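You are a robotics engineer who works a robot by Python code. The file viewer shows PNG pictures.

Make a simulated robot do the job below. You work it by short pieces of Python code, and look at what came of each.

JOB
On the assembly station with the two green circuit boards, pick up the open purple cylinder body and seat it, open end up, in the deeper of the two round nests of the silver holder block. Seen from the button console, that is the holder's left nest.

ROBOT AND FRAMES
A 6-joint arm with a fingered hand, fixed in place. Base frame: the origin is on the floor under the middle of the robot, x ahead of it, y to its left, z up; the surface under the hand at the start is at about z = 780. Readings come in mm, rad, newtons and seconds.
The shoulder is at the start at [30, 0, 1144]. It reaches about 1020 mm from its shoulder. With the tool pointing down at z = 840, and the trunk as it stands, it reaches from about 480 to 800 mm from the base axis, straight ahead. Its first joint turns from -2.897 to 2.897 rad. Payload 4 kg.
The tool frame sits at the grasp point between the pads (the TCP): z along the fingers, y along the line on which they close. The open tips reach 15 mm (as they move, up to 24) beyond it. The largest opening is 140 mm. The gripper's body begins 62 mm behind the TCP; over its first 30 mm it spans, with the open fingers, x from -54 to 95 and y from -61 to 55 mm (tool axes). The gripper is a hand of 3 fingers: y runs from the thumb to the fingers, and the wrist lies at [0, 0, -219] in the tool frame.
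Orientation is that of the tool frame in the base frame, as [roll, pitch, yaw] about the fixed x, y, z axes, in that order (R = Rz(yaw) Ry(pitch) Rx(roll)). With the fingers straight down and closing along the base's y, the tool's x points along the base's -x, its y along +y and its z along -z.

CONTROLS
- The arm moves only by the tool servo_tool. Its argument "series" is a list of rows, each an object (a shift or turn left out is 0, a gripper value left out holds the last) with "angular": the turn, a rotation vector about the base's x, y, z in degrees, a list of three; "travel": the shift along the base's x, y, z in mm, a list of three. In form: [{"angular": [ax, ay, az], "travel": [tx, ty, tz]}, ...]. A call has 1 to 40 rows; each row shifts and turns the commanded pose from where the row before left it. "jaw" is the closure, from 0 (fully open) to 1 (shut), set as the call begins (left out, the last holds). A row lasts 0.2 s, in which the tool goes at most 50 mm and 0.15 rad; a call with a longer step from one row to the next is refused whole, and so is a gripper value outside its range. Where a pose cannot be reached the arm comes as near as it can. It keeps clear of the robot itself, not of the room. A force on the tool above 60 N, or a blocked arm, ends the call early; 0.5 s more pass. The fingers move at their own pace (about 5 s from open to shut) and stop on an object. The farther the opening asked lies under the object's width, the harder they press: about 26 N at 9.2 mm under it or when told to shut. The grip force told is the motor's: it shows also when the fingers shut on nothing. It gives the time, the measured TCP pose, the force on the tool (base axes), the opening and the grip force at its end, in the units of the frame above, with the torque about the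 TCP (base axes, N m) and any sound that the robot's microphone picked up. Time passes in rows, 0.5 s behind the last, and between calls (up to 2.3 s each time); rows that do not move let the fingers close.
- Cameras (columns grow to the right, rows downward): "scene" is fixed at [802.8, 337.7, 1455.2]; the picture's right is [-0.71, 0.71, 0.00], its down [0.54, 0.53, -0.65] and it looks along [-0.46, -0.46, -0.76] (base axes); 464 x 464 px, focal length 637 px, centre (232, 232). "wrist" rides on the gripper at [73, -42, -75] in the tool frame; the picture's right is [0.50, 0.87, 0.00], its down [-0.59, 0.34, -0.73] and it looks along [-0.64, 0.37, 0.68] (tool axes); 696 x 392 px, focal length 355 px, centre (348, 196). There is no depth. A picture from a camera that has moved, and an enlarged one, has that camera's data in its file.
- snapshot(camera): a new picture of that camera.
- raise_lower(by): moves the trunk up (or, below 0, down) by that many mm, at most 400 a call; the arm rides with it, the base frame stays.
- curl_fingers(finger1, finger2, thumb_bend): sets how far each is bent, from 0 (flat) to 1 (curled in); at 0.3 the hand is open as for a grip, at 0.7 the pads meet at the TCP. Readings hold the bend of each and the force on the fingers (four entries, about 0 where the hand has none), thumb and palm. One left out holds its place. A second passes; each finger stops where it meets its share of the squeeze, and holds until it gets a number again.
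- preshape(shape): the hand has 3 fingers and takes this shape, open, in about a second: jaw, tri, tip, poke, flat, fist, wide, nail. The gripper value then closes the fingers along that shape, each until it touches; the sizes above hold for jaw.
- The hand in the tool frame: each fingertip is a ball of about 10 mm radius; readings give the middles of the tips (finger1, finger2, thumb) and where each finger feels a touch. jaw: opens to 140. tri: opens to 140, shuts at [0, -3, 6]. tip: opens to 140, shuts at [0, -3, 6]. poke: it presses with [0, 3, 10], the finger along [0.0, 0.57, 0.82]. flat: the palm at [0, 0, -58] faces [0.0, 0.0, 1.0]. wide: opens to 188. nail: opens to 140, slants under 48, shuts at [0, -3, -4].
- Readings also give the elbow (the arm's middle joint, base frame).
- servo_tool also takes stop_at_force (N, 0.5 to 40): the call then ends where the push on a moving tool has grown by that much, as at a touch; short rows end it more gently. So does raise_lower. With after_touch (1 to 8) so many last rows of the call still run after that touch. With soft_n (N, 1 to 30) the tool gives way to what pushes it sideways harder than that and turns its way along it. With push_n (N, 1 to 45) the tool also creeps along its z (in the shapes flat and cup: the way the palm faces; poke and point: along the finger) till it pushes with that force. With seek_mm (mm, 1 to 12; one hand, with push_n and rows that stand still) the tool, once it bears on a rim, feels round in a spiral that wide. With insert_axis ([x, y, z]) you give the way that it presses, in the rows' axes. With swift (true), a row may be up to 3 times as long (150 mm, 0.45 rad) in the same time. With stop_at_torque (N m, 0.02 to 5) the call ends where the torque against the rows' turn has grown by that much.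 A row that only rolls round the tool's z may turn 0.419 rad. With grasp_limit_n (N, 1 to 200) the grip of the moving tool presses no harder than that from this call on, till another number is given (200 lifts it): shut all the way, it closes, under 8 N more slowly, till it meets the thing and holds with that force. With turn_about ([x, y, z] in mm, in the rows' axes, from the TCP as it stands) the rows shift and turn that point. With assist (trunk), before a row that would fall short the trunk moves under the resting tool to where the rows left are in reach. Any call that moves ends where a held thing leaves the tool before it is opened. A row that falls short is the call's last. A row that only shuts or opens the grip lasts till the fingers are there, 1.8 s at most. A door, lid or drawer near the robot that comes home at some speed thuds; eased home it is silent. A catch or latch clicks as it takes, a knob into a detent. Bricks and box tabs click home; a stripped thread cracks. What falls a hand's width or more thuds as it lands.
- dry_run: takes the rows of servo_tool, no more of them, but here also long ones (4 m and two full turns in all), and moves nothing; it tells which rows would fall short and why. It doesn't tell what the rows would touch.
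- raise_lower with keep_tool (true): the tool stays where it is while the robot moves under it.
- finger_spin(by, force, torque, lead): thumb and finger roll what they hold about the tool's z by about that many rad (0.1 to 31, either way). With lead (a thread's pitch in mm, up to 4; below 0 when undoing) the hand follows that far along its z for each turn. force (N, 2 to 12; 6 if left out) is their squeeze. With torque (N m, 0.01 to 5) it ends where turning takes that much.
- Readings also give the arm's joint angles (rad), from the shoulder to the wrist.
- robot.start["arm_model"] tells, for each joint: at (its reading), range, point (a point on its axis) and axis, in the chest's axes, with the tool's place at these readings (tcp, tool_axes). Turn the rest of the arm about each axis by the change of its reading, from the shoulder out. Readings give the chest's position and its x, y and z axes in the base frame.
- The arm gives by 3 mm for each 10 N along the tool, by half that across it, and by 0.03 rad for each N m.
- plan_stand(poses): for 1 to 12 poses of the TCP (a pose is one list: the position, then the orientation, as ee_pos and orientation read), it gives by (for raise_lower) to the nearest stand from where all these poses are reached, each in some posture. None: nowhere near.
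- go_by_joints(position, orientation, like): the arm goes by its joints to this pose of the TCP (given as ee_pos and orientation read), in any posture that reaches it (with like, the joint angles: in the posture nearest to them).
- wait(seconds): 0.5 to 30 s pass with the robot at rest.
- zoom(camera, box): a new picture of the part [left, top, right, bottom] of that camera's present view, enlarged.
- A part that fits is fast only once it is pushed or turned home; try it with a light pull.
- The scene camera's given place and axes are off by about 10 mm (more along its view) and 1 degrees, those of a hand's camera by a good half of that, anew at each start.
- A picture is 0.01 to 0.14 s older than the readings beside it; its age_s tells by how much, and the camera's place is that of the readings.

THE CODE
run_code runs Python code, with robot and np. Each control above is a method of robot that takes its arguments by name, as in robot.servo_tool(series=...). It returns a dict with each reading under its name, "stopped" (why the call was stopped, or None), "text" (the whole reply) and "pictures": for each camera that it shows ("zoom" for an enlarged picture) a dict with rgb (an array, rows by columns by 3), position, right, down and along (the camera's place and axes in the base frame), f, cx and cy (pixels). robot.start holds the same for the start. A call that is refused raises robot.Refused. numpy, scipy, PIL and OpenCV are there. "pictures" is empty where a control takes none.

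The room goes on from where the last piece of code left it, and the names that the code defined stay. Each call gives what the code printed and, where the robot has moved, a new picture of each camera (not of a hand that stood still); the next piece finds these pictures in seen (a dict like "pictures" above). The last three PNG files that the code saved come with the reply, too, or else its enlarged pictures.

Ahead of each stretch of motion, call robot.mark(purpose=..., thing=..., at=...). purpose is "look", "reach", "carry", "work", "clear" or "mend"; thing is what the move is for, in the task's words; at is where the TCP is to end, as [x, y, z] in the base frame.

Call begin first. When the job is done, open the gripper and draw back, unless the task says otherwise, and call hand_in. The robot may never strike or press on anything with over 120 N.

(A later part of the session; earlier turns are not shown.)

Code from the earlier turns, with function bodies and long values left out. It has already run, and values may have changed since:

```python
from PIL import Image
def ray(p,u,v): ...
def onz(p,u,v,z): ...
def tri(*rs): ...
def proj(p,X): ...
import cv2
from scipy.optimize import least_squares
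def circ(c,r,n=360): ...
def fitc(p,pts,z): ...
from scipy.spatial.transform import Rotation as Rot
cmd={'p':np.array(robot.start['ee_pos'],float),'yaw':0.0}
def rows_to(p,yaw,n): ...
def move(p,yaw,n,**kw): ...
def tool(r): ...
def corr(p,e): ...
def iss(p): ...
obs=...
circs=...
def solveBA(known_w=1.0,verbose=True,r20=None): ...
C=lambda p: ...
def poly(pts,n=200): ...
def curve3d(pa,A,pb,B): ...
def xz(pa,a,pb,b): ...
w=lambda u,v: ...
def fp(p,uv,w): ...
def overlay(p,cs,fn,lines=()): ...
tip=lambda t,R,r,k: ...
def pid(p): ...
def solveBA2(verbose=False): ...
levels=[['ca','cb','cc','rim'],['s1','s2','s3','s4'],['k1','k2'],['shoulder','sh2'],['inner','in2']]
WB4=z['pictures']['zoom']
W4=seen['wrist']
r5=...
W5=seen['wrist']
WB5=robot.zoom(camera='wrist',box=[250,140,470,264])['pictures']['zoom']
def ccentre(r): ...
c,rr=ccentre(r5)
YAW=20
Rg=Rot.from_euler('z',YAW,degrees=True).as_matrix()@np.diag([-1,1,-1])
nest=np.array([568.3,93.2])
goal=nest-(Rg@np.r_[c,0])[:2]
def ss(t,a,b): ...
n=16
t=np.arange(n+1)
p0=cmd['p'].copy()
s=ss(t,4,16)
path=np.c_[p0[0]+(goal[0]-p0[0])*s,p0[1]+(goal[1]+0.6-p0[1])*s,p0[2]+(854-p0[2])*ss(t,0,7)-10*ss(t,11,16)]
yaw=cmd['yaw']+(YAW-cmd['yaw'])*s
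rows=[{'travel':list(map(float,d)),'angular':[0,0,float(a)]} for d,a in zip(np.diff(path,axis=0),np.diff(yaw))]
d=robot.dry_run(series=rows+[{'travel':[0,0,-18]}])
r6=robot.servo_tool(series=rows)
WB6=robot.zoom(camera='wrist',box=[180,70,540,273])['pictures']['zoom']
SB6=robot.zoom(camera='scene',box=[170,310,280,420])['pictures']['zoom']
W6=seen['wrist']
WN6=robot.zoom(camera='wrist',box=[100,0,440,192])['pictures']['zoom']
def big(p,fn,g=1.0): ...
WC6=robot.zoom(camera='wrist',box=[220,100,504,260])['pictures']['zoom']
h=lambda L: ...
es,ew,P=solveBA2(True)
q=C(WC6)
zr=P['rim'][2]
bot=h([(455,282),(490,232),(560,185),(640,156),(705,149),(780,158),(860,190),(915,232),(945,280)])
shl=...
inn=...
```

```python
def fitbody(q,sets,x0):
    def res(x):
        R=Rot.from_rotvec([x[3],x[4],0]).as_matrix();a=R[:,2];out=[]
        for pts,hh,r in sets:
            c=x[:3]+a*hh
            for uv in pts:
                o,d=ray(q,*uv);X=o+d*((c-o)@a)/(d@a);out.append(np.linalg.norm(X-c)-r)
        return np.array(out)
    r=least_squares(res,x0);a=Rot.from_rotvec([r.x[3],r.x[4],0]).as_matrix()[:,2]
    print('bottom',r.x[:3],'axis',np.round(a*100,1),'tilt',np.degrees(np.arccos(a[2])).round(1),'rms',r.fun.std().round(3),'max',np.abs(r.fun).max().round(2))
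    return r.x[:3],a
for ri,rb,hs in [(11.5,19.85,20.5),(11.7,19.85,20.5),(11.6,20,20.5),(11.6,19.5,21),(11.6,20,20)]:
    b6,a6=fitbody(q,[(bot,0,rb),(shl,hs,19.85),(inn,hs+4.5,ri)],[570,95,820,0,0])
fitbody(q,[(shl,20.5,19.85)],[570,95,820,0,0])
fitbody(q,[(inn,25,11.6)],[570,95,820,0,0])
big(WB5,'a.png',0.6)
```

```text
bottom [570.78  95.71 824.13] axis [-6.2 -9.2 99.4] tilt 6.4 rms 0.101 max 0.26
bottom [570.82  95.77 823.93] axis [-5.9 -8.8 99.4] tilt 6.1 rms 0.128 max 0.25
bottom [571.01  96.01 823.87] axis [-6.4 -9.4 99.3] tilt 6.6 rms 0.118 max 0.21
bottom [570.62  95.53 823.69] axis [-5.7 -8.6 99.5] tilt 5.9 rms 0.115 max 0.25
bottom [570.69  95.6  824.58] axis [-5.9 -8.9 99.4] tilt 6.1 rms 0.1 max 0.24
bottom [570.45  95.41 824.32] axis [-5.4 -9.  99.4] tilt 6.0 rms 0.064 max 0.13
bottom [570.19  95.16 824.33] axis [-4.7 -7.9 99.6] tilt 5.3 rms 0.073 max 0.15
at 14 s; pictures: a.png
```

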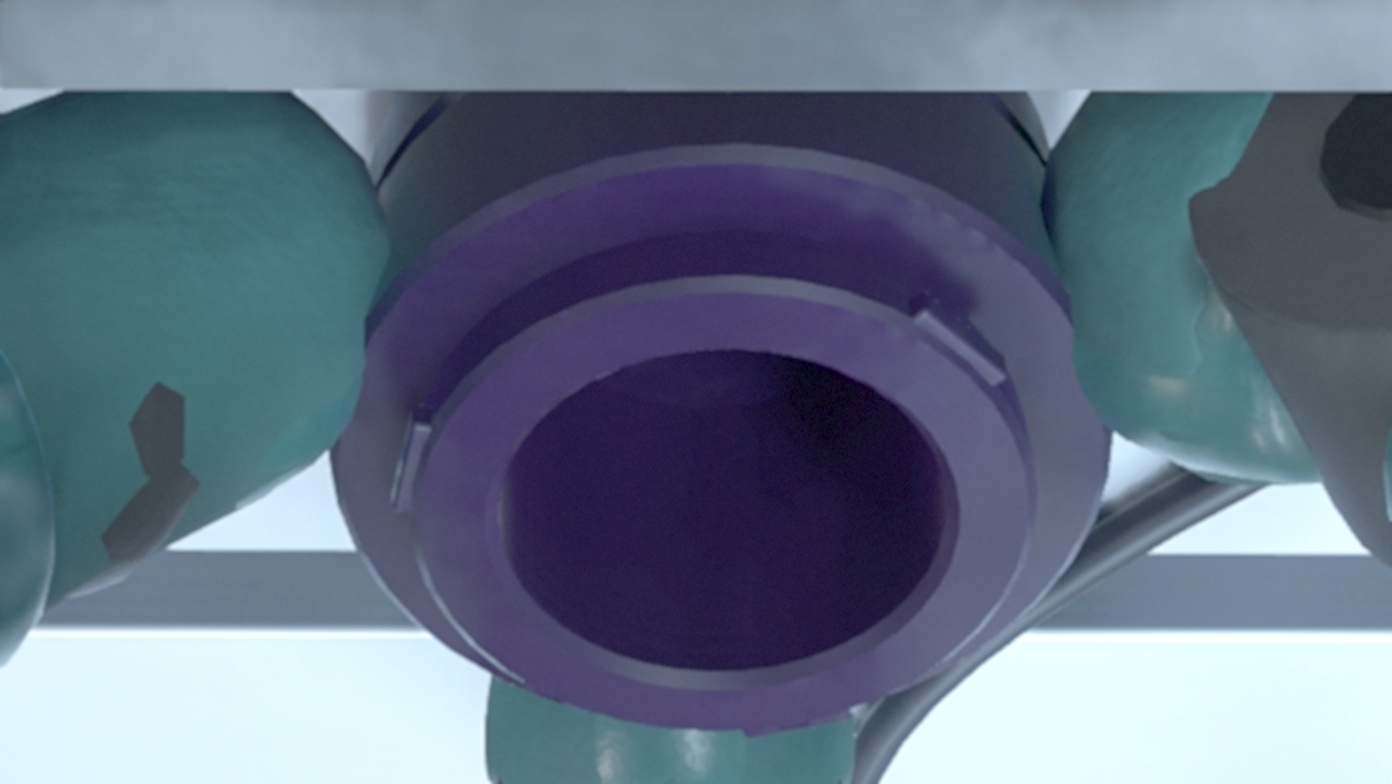

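```python
shl5=h([(368,322),(430,252),(540,182),(640,152),(730,143),(830,156),(940,200),(1020,255),(1068,305),(331,450),(345,520),(400,605),(480,665),(1110,440),(1095,525),(1030,617),(960,667)])
inn5=h([(487,515),(510,445),(590,380),(720,349),(850,377),(930,437),(960,515),(935,595),(850,662),(725,689),(600,663),(515,598)])
fitbody(C(WB5),[(shl5,20.5,19.85),(inn5,25,11.55)],[630,66,780,0,0])
fitbody(C(WB5),[(shl5,20.5,20),(inn5,25,11.6)],[630,66,780,0,0])
im=cv2.resize(W4['rgb'][90:210,280:440],None,fx=8,fy=8,interpolation=cv2.INTER_CUBIC)
Image.fromarray((255*(im/255.)**0.6).astype(np.uint8)).save('b.png')
big(WB4,'a.png',0.55)
```

```text
bottom [633.75  68.52 782.73] axis [-13.1  -1.2  99.1] tilt 7.5 rms 0.13 max 0.26
bottom [634.37  68.54 782.23] axis [-13.1  -1.2  99.1] tilt 7.6 rms 0.141 max 0.27
at 14 s; pictures: b.png, a.png
```

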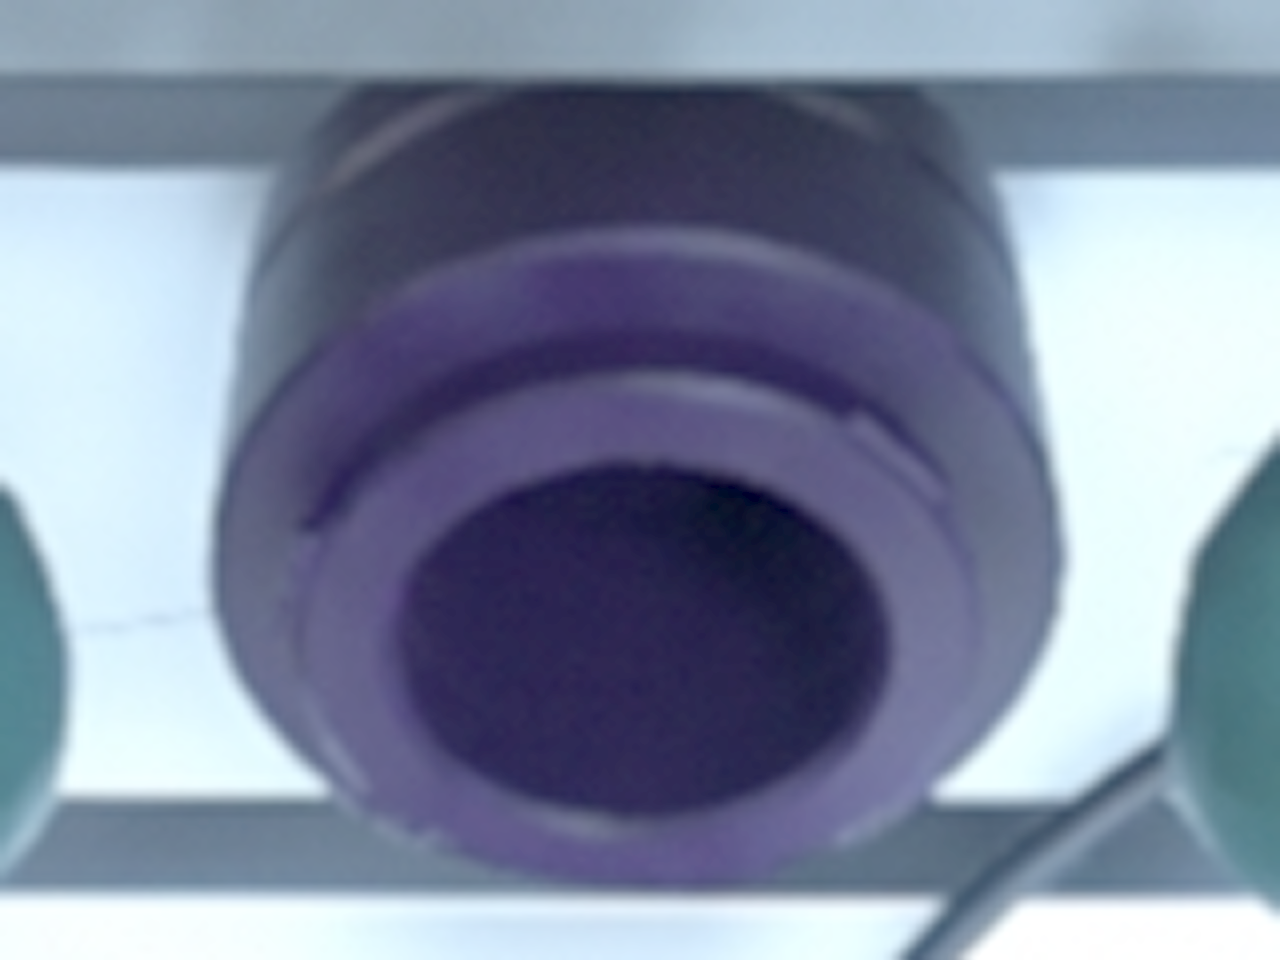

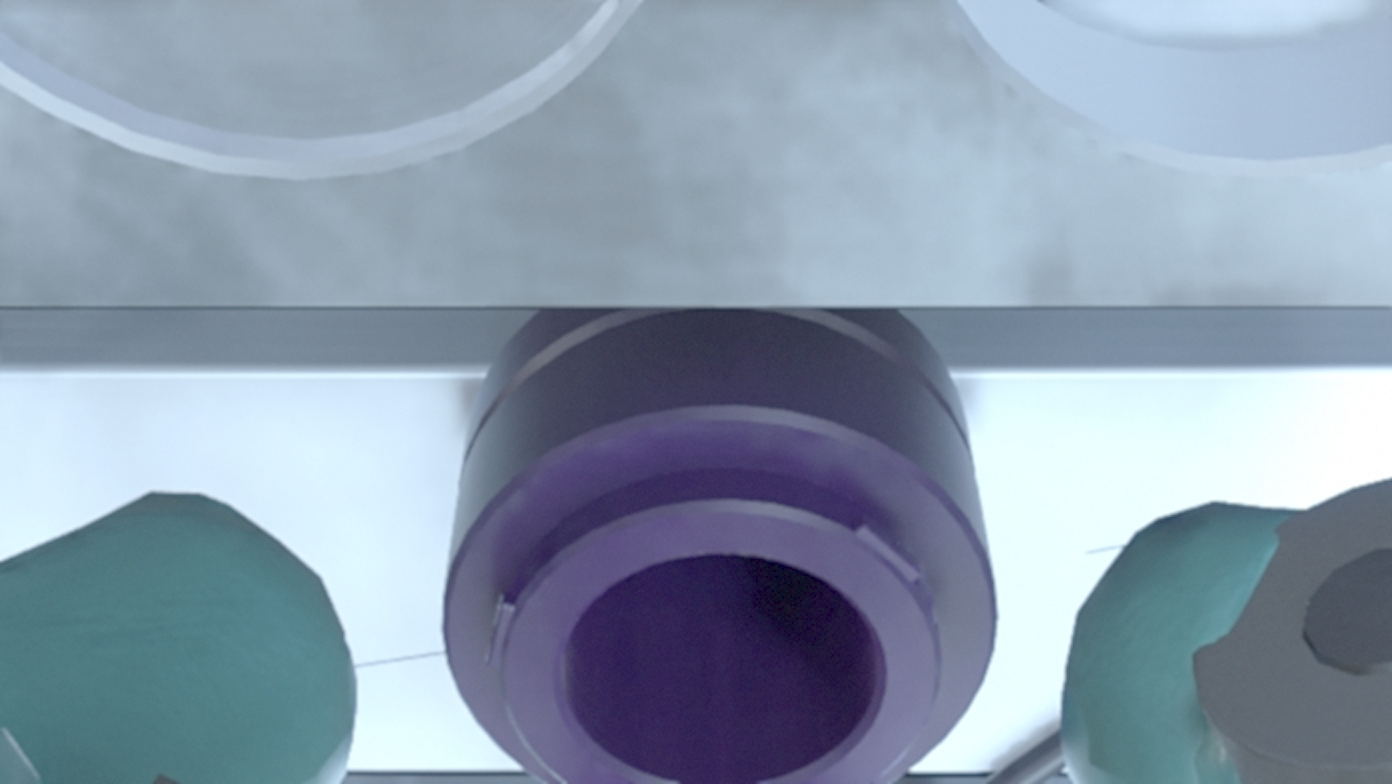

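```python
shl4=h([(443,620),(458,548),(510,475),(600,423),(720,405),(840,424),(930,478),(983,552),(997,620),(980,698),(920,768),(460,700),(520,770)])
inn4=h([(559,670),(578,618),(640,570),(722,554),(805,570),(866,617),(886,672),(868,728),(820,770),(578,730),(625,770)])
for rs,ri in ((19.85,11.55),(20,11.65),(20.15,11.75)):
    fitbody(C(WB4),[(shl4,20.5,rs),(inn4,25,ri)],[630,66,780,0,0])
b6,a6=fitbody(q,[(bot,0,19.9),(shl,20.5,20),(inn,25,11.65)],[570,95,820,0,0])
rim6=fitc(q,circs['rim'][-2][1],zr)[0]
shift=rim6[:2]-(b6+4*a6)[:2];print('shift',shift)
assert np.linalg.norm(shift)<4
r7=move(cmd['p']+np.r_[shift,-6.0],YAW,3,stop_at_force=4)
WC7=robot.zoom(camera='wrist',box=[220,100,504,260])['pictures']['zoom'];big(WC7,'a.png',0.6)
```

```text
bottom [631.92  66.89 780.88] axis [ -1.6  -0.6 100. ] tilt 1.0 rms 0.207 max 0.49
bottom [632.55  66.9  780.16] axis [ -1.5  -0.6 100. ] tilt 0.9 rms 0.212 max 0.49
bottom [633.17  66.92 779.44] axis [ -1.4  -0.6 100. ] tilt 0.9 rms 0.217 max 0.49
bottom [570.96  95.95 823.7 ] axis [-5.7 -8.6 99.5] tilt 6.0 rms 0.089 max 0.18
shift [-2.32 -0.88]
clock: 15.1
ee_pos: [573.3, 95.9, 837.3]
orientation: [-3.141, 0.001, -2.794]
force: [0.2, -0.1, 0.0]
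wrist_torque: [0.03, 0.0, -0.01]
gripper_width: 37.9
grasp_force: 9.6
shape: jaw
bend: [0.58, 0.69, 0.59]
finger forces: [10.5, 4.8, 0.0, 0.1, 10.2, 0.0]
fingertips: [[27.7, 15.4, 5.4], [-18.9, 11.2, 5.5], [-0.1, -28.6, 4.8]]
touch: [[22.7, 11.4, 3.9], [-10.5, 8.7, 6.3], [3.1, -21.1, 4.0]]
joint angles: [-0.175, 0.953, 0.0, 2.669, 0.0, 1.569, -1.744]
elbow: [321.2, 51.6, 1356.7]
joints allow a turn about the tool's z of: [4.712, -1.222]
trunk travel left (down, up): [-143.0, 447.0]
chest position: [0.4, -0.5, 1143.6]
chest axes: [[1.0, 0.0, -0.0003], [0.0, 1.0, -0.0001], [0.0003, 0.0001, 1.0]]
at 15 s; pictures: scene, wrist, a.png
```

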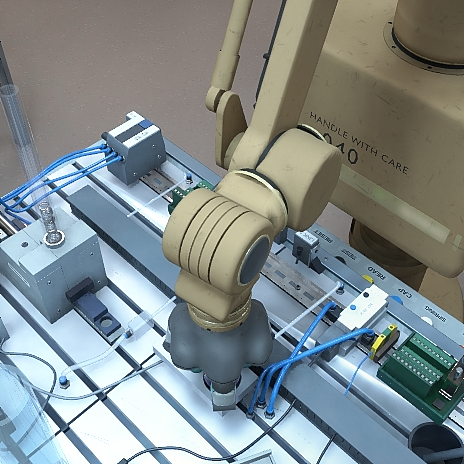

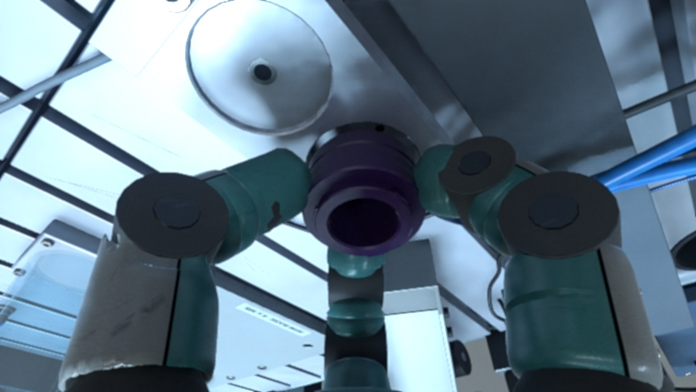

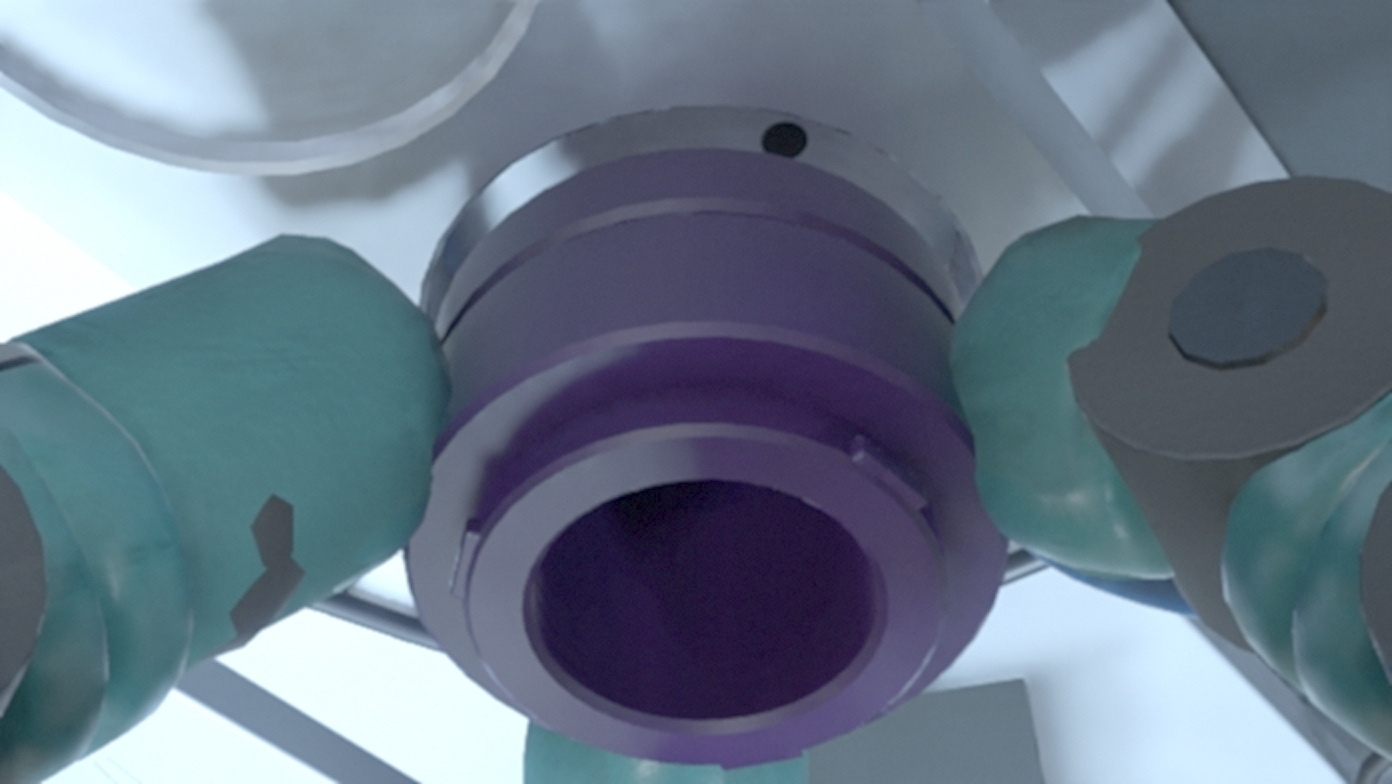

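```python
W7=seen['wrist']
def campose(pts):
    # camera shift (in the frame of the last view) from known holder features
    pass
q7=C(WC7)
rim7=h([(420,290),(432,250),(470,200),(530,150),(610,117),(715,104),(810,118),(885,151),(945,205),(975,252)])
rimb7=h([(20,68),(100,126),(190,163),(270,174),(360,161),(440,125),(500,75),(532,15)])
sh6=onz(C(WN6),691.5/2,118,P['sh'][2]);nh6=onz(q,397,38.5,P['nh'][2]);rimb6=fitc(C(WN6),circs['rim2'][0][1],zr)[0]
def res(d):
    out=[]
    for pts,c in ((rim7,rim6),(rimb7,rimb6)):
        out+=[np.linalg.norm((onz(q7,*uv,zr-d[2])+d)[:2]-c[:2])-c[2] for uv in pts]
    out+=list(2*((onz(q7,784.5/2,140/2,nh6[2]-d[2])+d)-nh6)[:2])
    return out
r=least_squares(res,[0,0,0]);print(r.x,r.fun.std())
b7,a7=fitbody(q7,[(bot,0,19.9),(shl,20.5,19.93),(inn,25,11.6)],[570,95,820,0,0])
print('foot',b7+r.x,'nest',rim6,zr,'shift',rim6[:2]-(b7+r.x+3*a7)[:2])
print(cmd)
```

```text
[-0.09 -1.93  3.4 ] 0.36102719311858655
bottom [568.23  95.86 816.91] axis [-6.  -9.  99.4] tilt 6.2 rms 0.094 max 0.2
foot [568.14  93.92 820.31] nest [568.4   94.72  21.5 ] 814.1816950549718 shift [0.44 1.07]
{'p': array([571.56,  96.23, 838.  ]), 'yaw': 20}
at 15 s; pictures: none, as the robot has not moved
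```

```python
np.set_printoptions(precision=4)
for nm,p in (('W6',W6),('WC6',WC6),('WC7',WC7),('W7',W7)): print(nm,p['position'],p['right'],p['along'],p['f'],p['cx'],p['cy'])
WN7=robot.zoom(camera='wrist',box=[100,0,440,192])['pictures']['zoom']
WC7b=robot.zoom(camera='wrist',box=[220,100,504,260])['pictures']['zoom']
for nm,p in (('WN7',WN7),('WC7b',WC7b)): print(nm,p['position'],p['right'],p['along'])
np.set_printoptions(precision=2)
print(r.fun)
big(WN7,'a.png',1.3);big(WC7b,'b.png',0.6)
```

```text
W6 [519.4  31.7 918.4] [-0.7651  0.644  -0.001 ] [ 0.4735  0.5615 -0.6786] 355.4 348.0 196.0
WC6 [519.4  31.7 918.4] [-0.7651  0.644  -0.001 ] [ 0.4735  0.5615 -0.6786] 870.7 313.7 235.2
WC7 [516.7  31.6 911.4] [-0.7647  0.6443 -0.0002] [ 0.4737  0.5619 -0.6781] 870.7 313.7 235.2
W7 [516.7  31.6 911.4] [-0.7647  0.6443 -0.0002] [ 0.4737  0.5619 -0.6781] 355.4 348.0 196.0
WN7 [516.7  31.6 911.4] [-0.7647  0.6443 -0.0002] [ 0.4737  0.5619 -0.6781]
WC7b [516.7  31.6 911.4] [-0.7647  0.6443 -0.0002] [ 0.4737  0.5619 -0.6781]
[ 0.68  0.61  0.16  0.13 -0.   -0.07 -0.05  0.    0.02  0.33 -0.97 -0.36
  0.19  0.36  0.16 -0.    0.03 -0.4   0.11  0.53]
at 15 s; pictures: a.png, b.png
```

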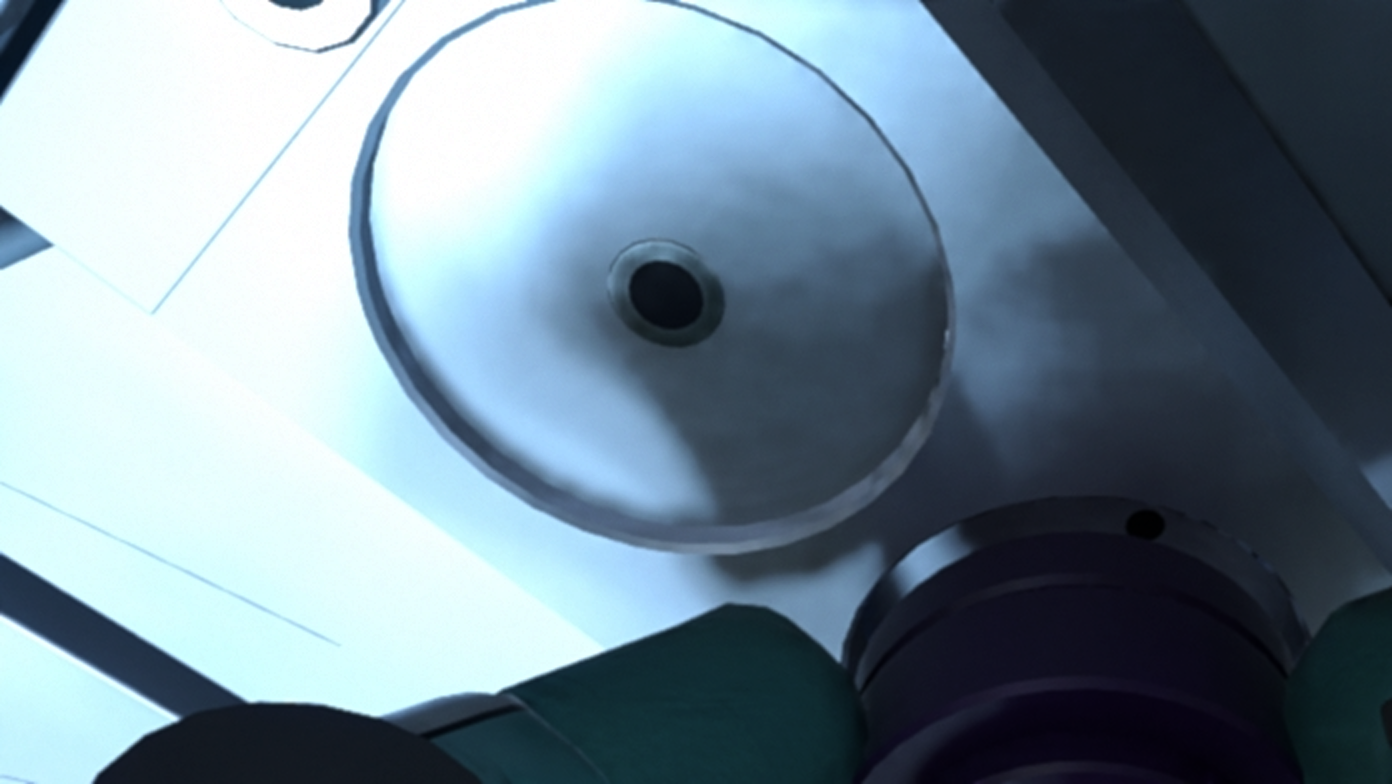

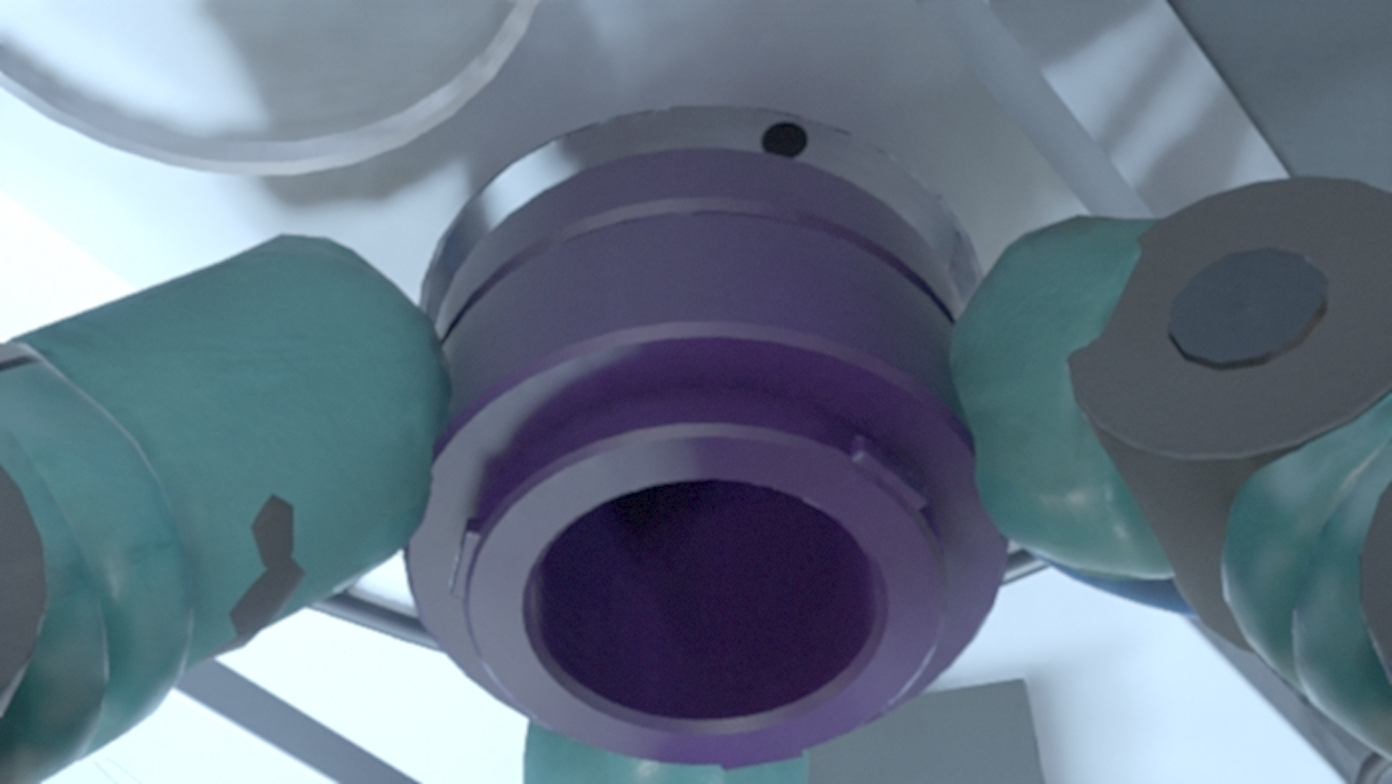

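```python
seam6=onz(C(WN6),97,127,zr)
F=[(WN7,(665.5/2,294.5/2),sh6),(WN7,(153/2,313/2),seam6),(WC7,(784.5/2,70),nh6),(WN7,(339/2,645/2),onz(C(WN6),362/2,601/2,780.9))]
rimc7=h([(348,225),(365,133),(410,63),(500,8),(372,340),(450,450),(570,526),(710,555),(830,528),(920,445),(955,320),(930,195),(850,95),(760,32)])
def res(d,w=1):
    out=[]
    for p,uv,X in F: out+=list((proj(C(p),X-d)-uv)/p['f']*120)
    for p,pts,c in ((WC7,rim7,rim6),(WN7,rimc7,rimb6)):
        out+=[w*(np.linalg.norm((onz(C(p),*uv,zr-d[2])+d)[:2]-c[:2])-c[2]) for uv in pts]
    return out
for w_ in (0,0.5):
    r=least_squares(res,[0,0,0],args=(w_,));print(r.x,r.fun)
    print('foot',b7+r.x,'shift',rim6[:2]-(b7+r.x+3*a7)[:2])
print(fitc(q7,rim7,zr),fitc(C(WN7),rimc7,zr))
```

```text
[ 1.01 -0.35  0.46] [ 0.06 -0.04 -0.07  0.09 -0.03 -0.04  0.06 -0.03  0.    0.   -0.    0.
  0.    0.    0.    0.   -0.    0.    0.    0.    0.   -0.    0.    0.
  0.    0.    0.   -0.   -0.    0.   -0.   -0.  ]
foot [569.24  95.5  817.37] shift [-0.66 -0.51]
[ 1.02 -0.31  0.34] [ 0.   -0.01 -0.18  0.11 -0.05 -0.    0.    0.    0.06  0.1  -0.03  0.05
  0.05  0.05  0.05  0.03 -0.04  0.03  0.04  0.02  0.03 -0.03  0.16  0.22
  0.09  0.09  0.08 -0.05 -0.03  0.18  0.01 -0.02]
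foot [569.25  95.55 817.25] shift [-0.67 -0.56]
(array([567.22,  94.74,  21.47]), np.float64(0.15288197096638712)) (array([567.01,  46.21,  21.67]), np.float64(0.35301520901302297))
at 15 s; pictures: none, as the robot has not moved
```

```python
rows=[{'travel':[-0.6,-0.5,-0.8]}]+[{'travel':[0,0,-1.4]}]*3+[{'travel':[0,0,-0.8]}]*5
r8=robot.servo_tool(series=rows,stop_at_force=3);print(r8['text'])
WC8=robot.zoom(camera='wrist',box=[220,100,504,260])['pictures']['zoom'];big(WC8,'a.png',0.6)
print(WC8['position'])
```

```text
clock: 17.6
ee_pos: [572.1, 94.9, 830.9]
orientation: [-3.141, 0.001, -2.794]
force: [0.0, 0.4, -0.6]
wrist_torque: [-0.01, -0.01, 0.02]
gripper_width: 37.7
grasp_force: 11.6
shape: jaw
bend: [0.58, 0.68, 0.59]
finger forces: [12.9, 6.7, 0.1, 0.1, 12.5, 0.0]
fingertips: [[27.7, 15.4, 5.4], [-18.9, 11.2, 5.5], [-0.5, -28.3, 3.7]]
touch: [[21.9, 12.2, 5.1], [-11.9, 8.2, 6.0], [1.4, -21.3, 4.4]]
joint angles: [-0.175, 0.969, 0.0, 2.679, 0.0, 1.569, -1.744]
elbow: [326.4, 50.7, 1349.9]
joints allow a turn about the tool's z of: [4.712, -1.222]
trunk travel left (down, up): [-144.0, 446.0]
chest position: [0.4, -0.5, 1143.6]
chest axes: [[1.0, 0.0, -0.0003], [0.0, 1.0, -0.0001], [0.0003, 0.0001, 1.0]]
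stopped in row 9: the force on the tool changed by as much as was asked; the commanded pose now lies on the row's line, as far along as the tool got
[516.1  30.4 905.2]
at 18 s; pictures: scene, wrist, a.png
```

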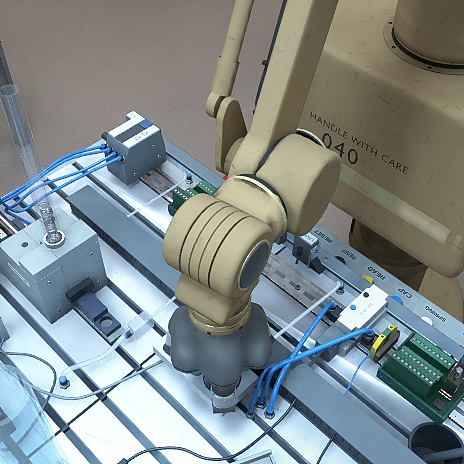

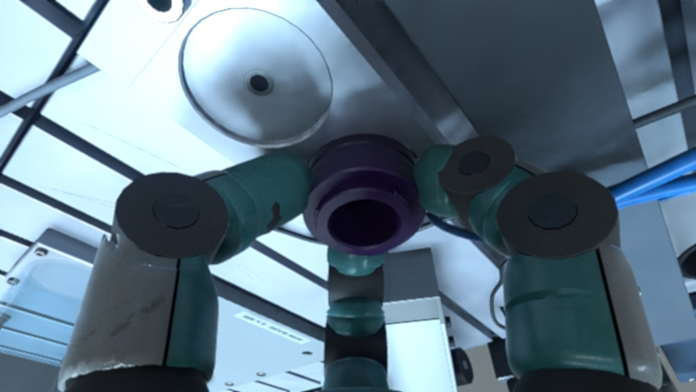

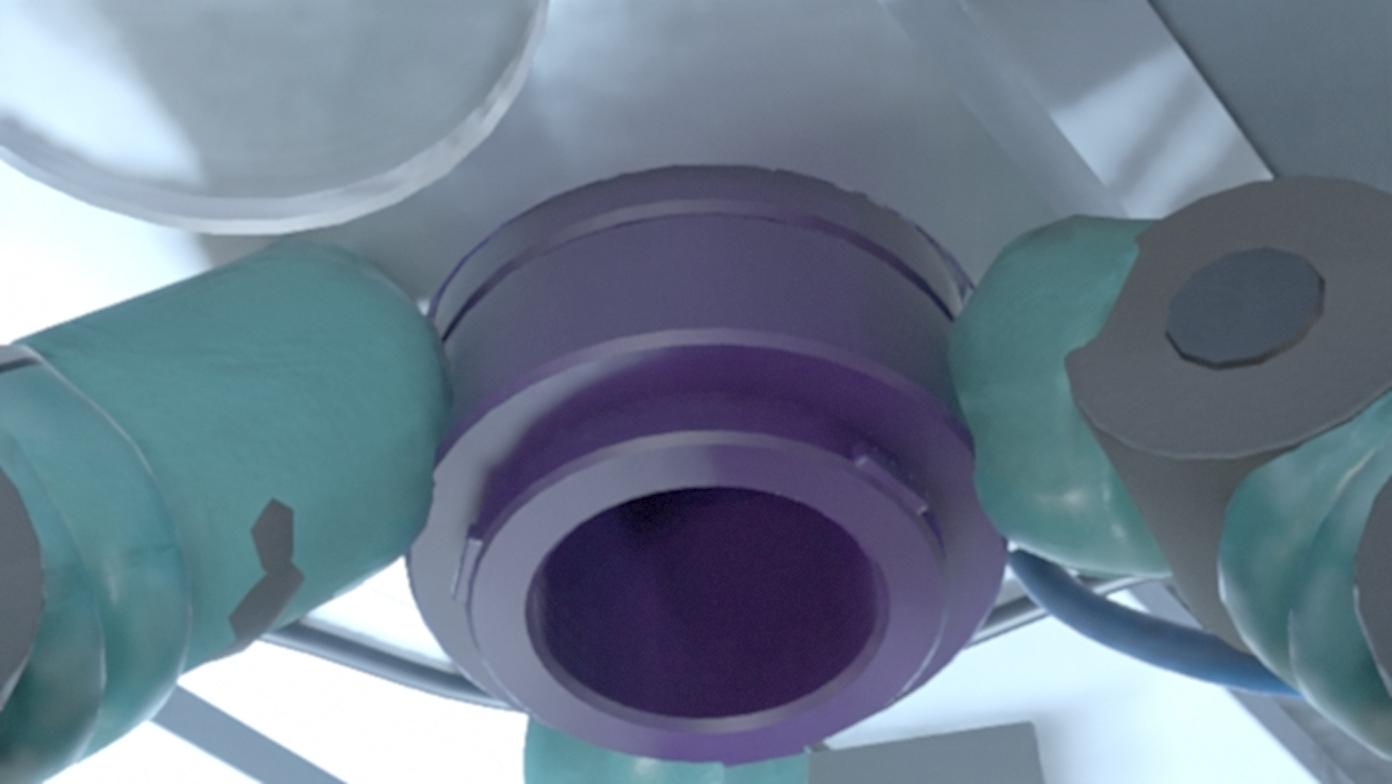

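```python
robot.mark(purpose='clear',thing='purple cylinder body in the deeper nest',at=[572,95,930])
r9=robot.servo_tool(series=[{}],jaw=0.62);print(r9['text'])
WC9=robot.zoom(camera='wrist',box=[220,100,504,260])['pictures']['zoom'];big(WC9,'a.png',0.6)
WN9=robot.zoom(camera='wrist',box=[100,0,440,192])['pictures']['zoom'];big(WN9,'b.png',1.0)
```

```text
clock: 19.3
ee_pos: [572.1, 94.8, 831.3]
orientation: [-3.139, 0.001, -2.794]
force: [0.4, 0.1, 2.1]
mean force: [0.0, -0.1, 0.23]
wrist_torque: [-0.02, -0.07, -0.03]
gripper_width: 54.7
grasp_force: 0.0
shape: jaw
bend: [0.54, 0.55, 0.55]
finger forces: [0.0, 0.0, 0.1, 0.0, 1.4, 0.0]
fingertips: [[33.8, 18.2, 5.9], [-32.1, 19.2, 4.7], [0.0, -37.0, 5.1]]
touch: [-, -, [-2.2, -38.0, 18.5]]
joint angles: [-0.175, 0.967, 0.0, 2.679, 0.0, 1.569, -1.744]
elbow: [324.9, 50.9, 1352.0]
joints allow a turn about the tool's z of: [4.712, -1.222]
trunk travel left (down, up): [-144.0, 446.0]
chest position: [0.3, -0.5, 1143.6]
chest axes: [[1.0, 0.0, -0.0002], [0.0, 1.0, -0.0001], [0.0002, 0.0001, 1.0]]
at 19 s; pictures: scene, wrist, a.png, b.png
```

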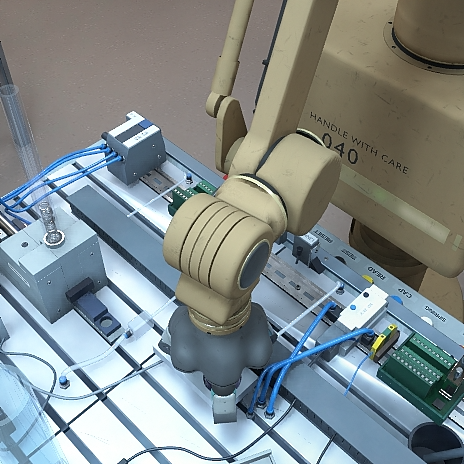

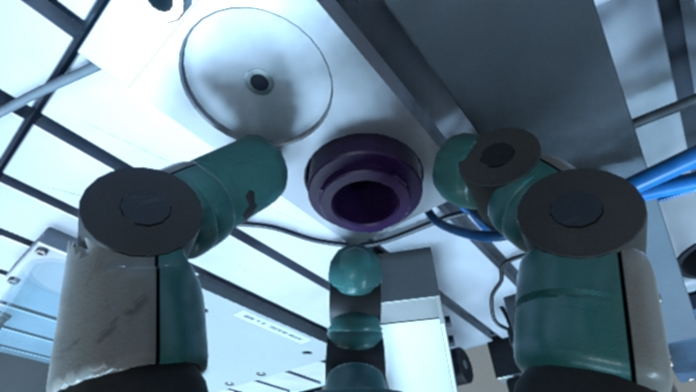

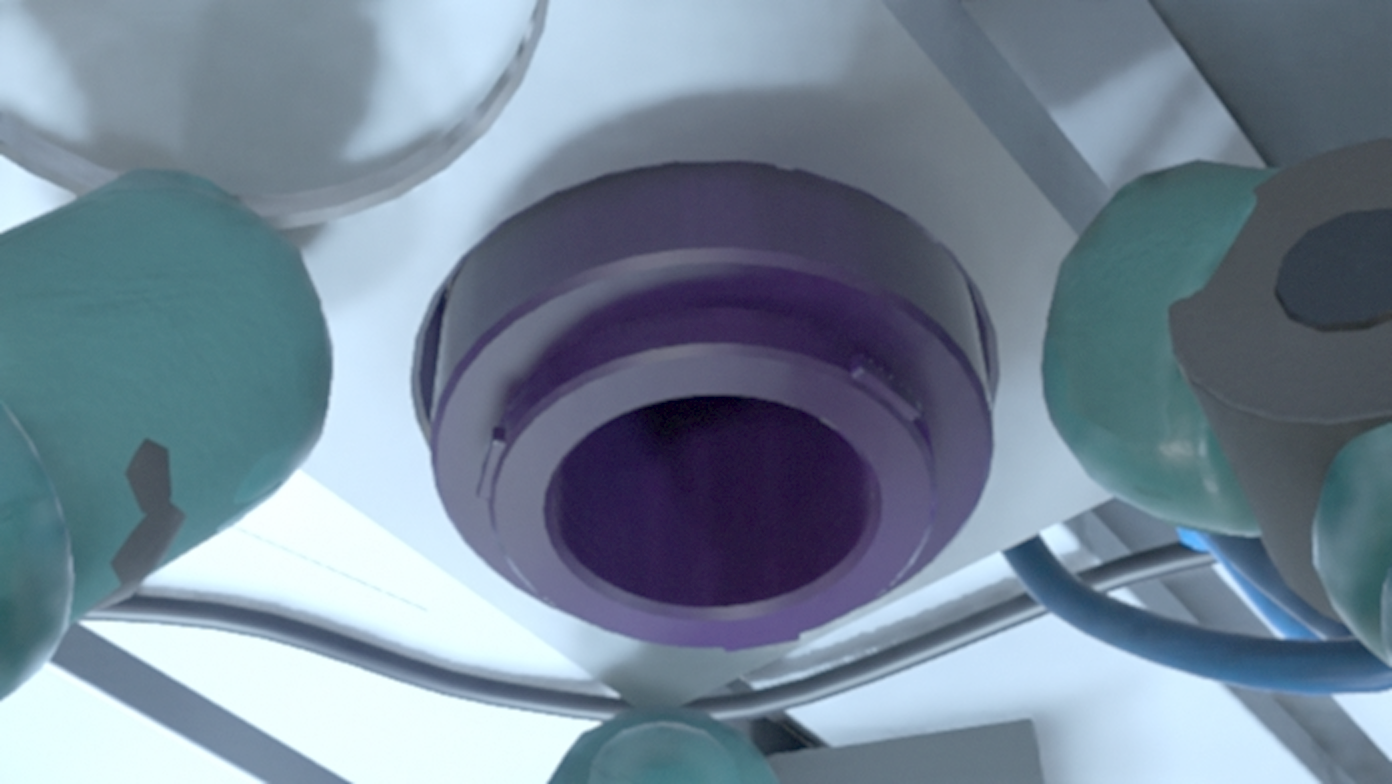

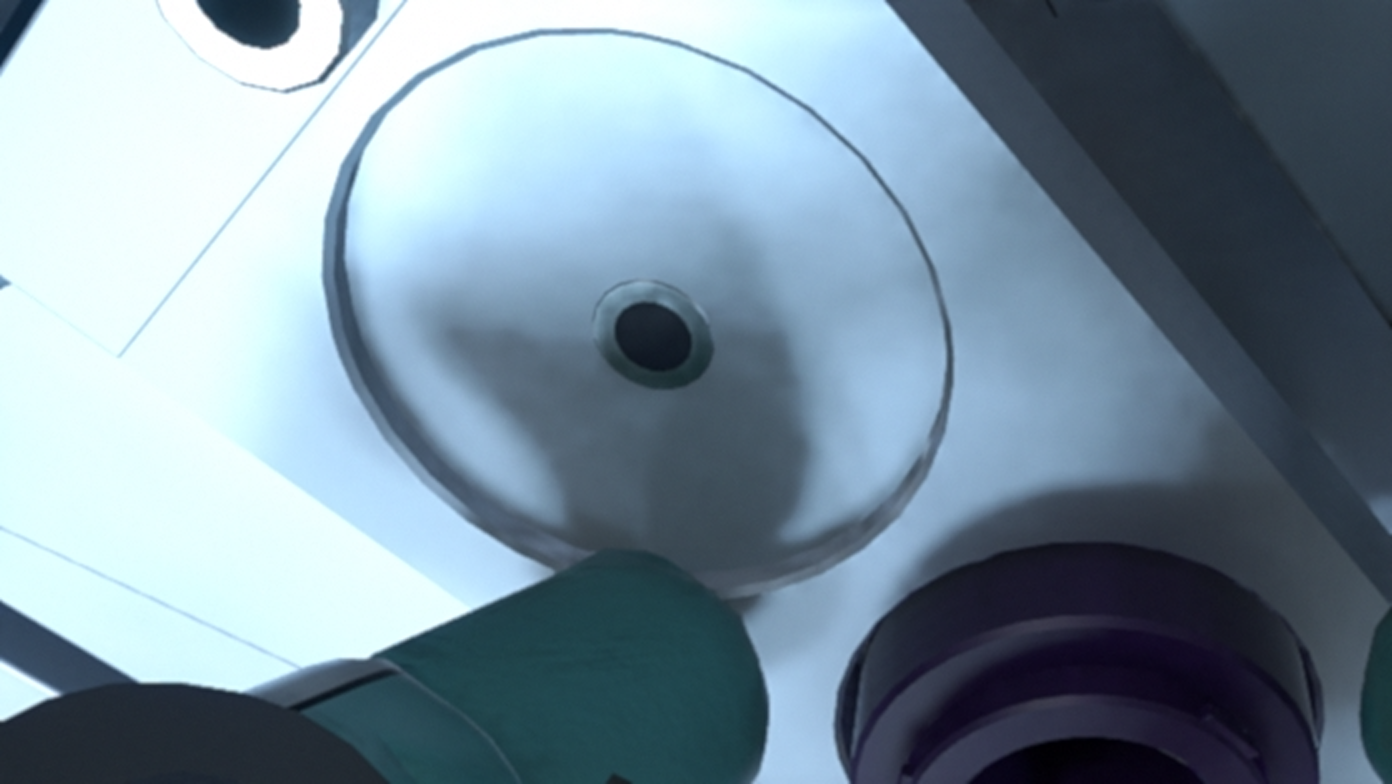

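```python
shl9=h([(431,445),(445,380),(500,315),(600,264),(712,247),(820,262),(915,307),(972,368),(993,435),(975,510),(915,577),(450,520),(515,590),(620,638)])
inn9=h([(544,510),(565,457),(630,412),(712,395),(795,408),(858,448),(882,503),(860,560),(795,603),(712,618),(630,605),(567,565)])
rim9=h([(411,380),(422,320),(460,260),(520,211),(610,173),(715,160),(820,174),(900,212),(965,268),(990,320),(998,370),(422,430)])
q9=C(WC9)
b9,a9=fitbody(q9,[(shl9,20.5,19.9),(inn9,25,11.6)],[568,94,802,0,0])
print('rim',fitc(q9,rim9,zr),'rim z',zr,'floor z',P['nh'][2])
```

```text
bottom [566.9   94.34 800.69] axis [ -1.2  -1.  100. ] tilt 0.9 rms 0.169 max 0.48
rim (array([566.77,  93.75,  21.49]), np.float64(0.09036875542470568)) rim z 814.1816950549718 floor z 801.3066920171782
at 19 s; pictures: none, as the robot has not moved
```

```python
cmd['p']=np.array(r9['ee_pos'],float)
robot.mark(purpose='clear',thing='purple cylinder body in the deeper nest',at=[572.1,94.8,930])
r10=move([572.1,94.8,930],YAW,12,jaw=0.0)
z=robot.zoom(camera='wrist',box=[240,0,480,135]);z=robot.zoom(camera='scene',box=[140,310,290,460])
```

```text
clock: 22.2
ee_pos: [573.1, 93.8, 927.5]
orientation: [-3.141, 0.001, -2.794]
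force: [0.3, 0.9, -0.6]
wrist_torque: [0.01, 0.02, -0.01]
gripper_width: 139.0
grasp_force: 0.1
shape: jaw
bend: [0.3, 0.3, 0.3]
finger forces: [0.1, 0.0, 0.1, 0.0, 0.1, 0.1]
fingertips: [[70.8, 40.2, 4.4], [-69.6, 39.5, 4.9], [-0.2, -80.5, 6.6]]
joint angles: [-0.173, 0.738, 0.0, 2.485, 0.0, 1.571, -1.745]
elbow: [270.1, 41.0, 1413.1]
joints allow a turn about the tool's z of: [4.712, -1.222]
trunk travel left (down, up): [-144.0, 446.0]
chest position: [0.4, -0.4, 1143.6]
chest axes: [[1.0, 0.0, -0.0003], [0.0, 1.0, -0.0002], [0.0003, 0.0002, 1.0]]
at 22 s; pictures: scene, wrist, 055_zoom.png, 056_zoom.png
```

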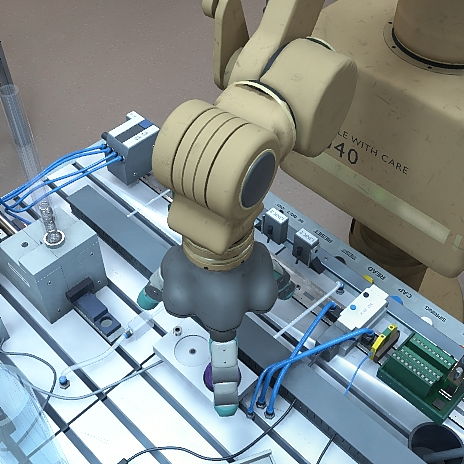

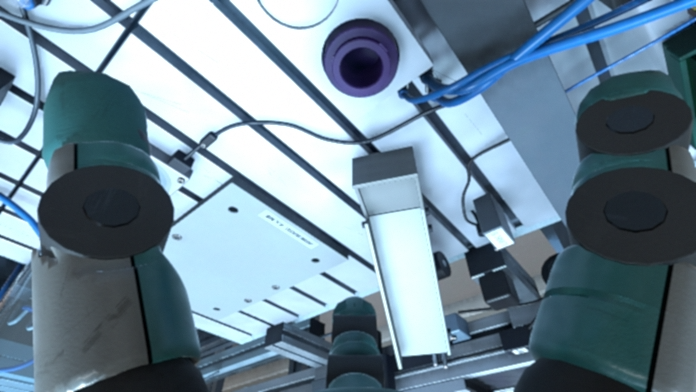

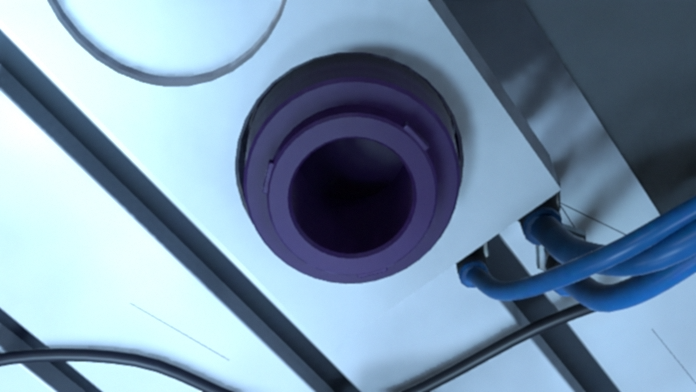

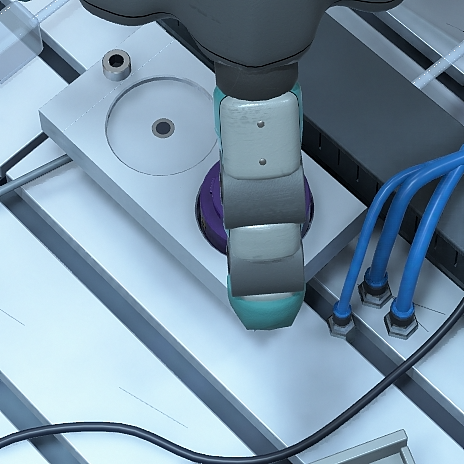

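Request:
hand_in()

```text
Handed in.
```

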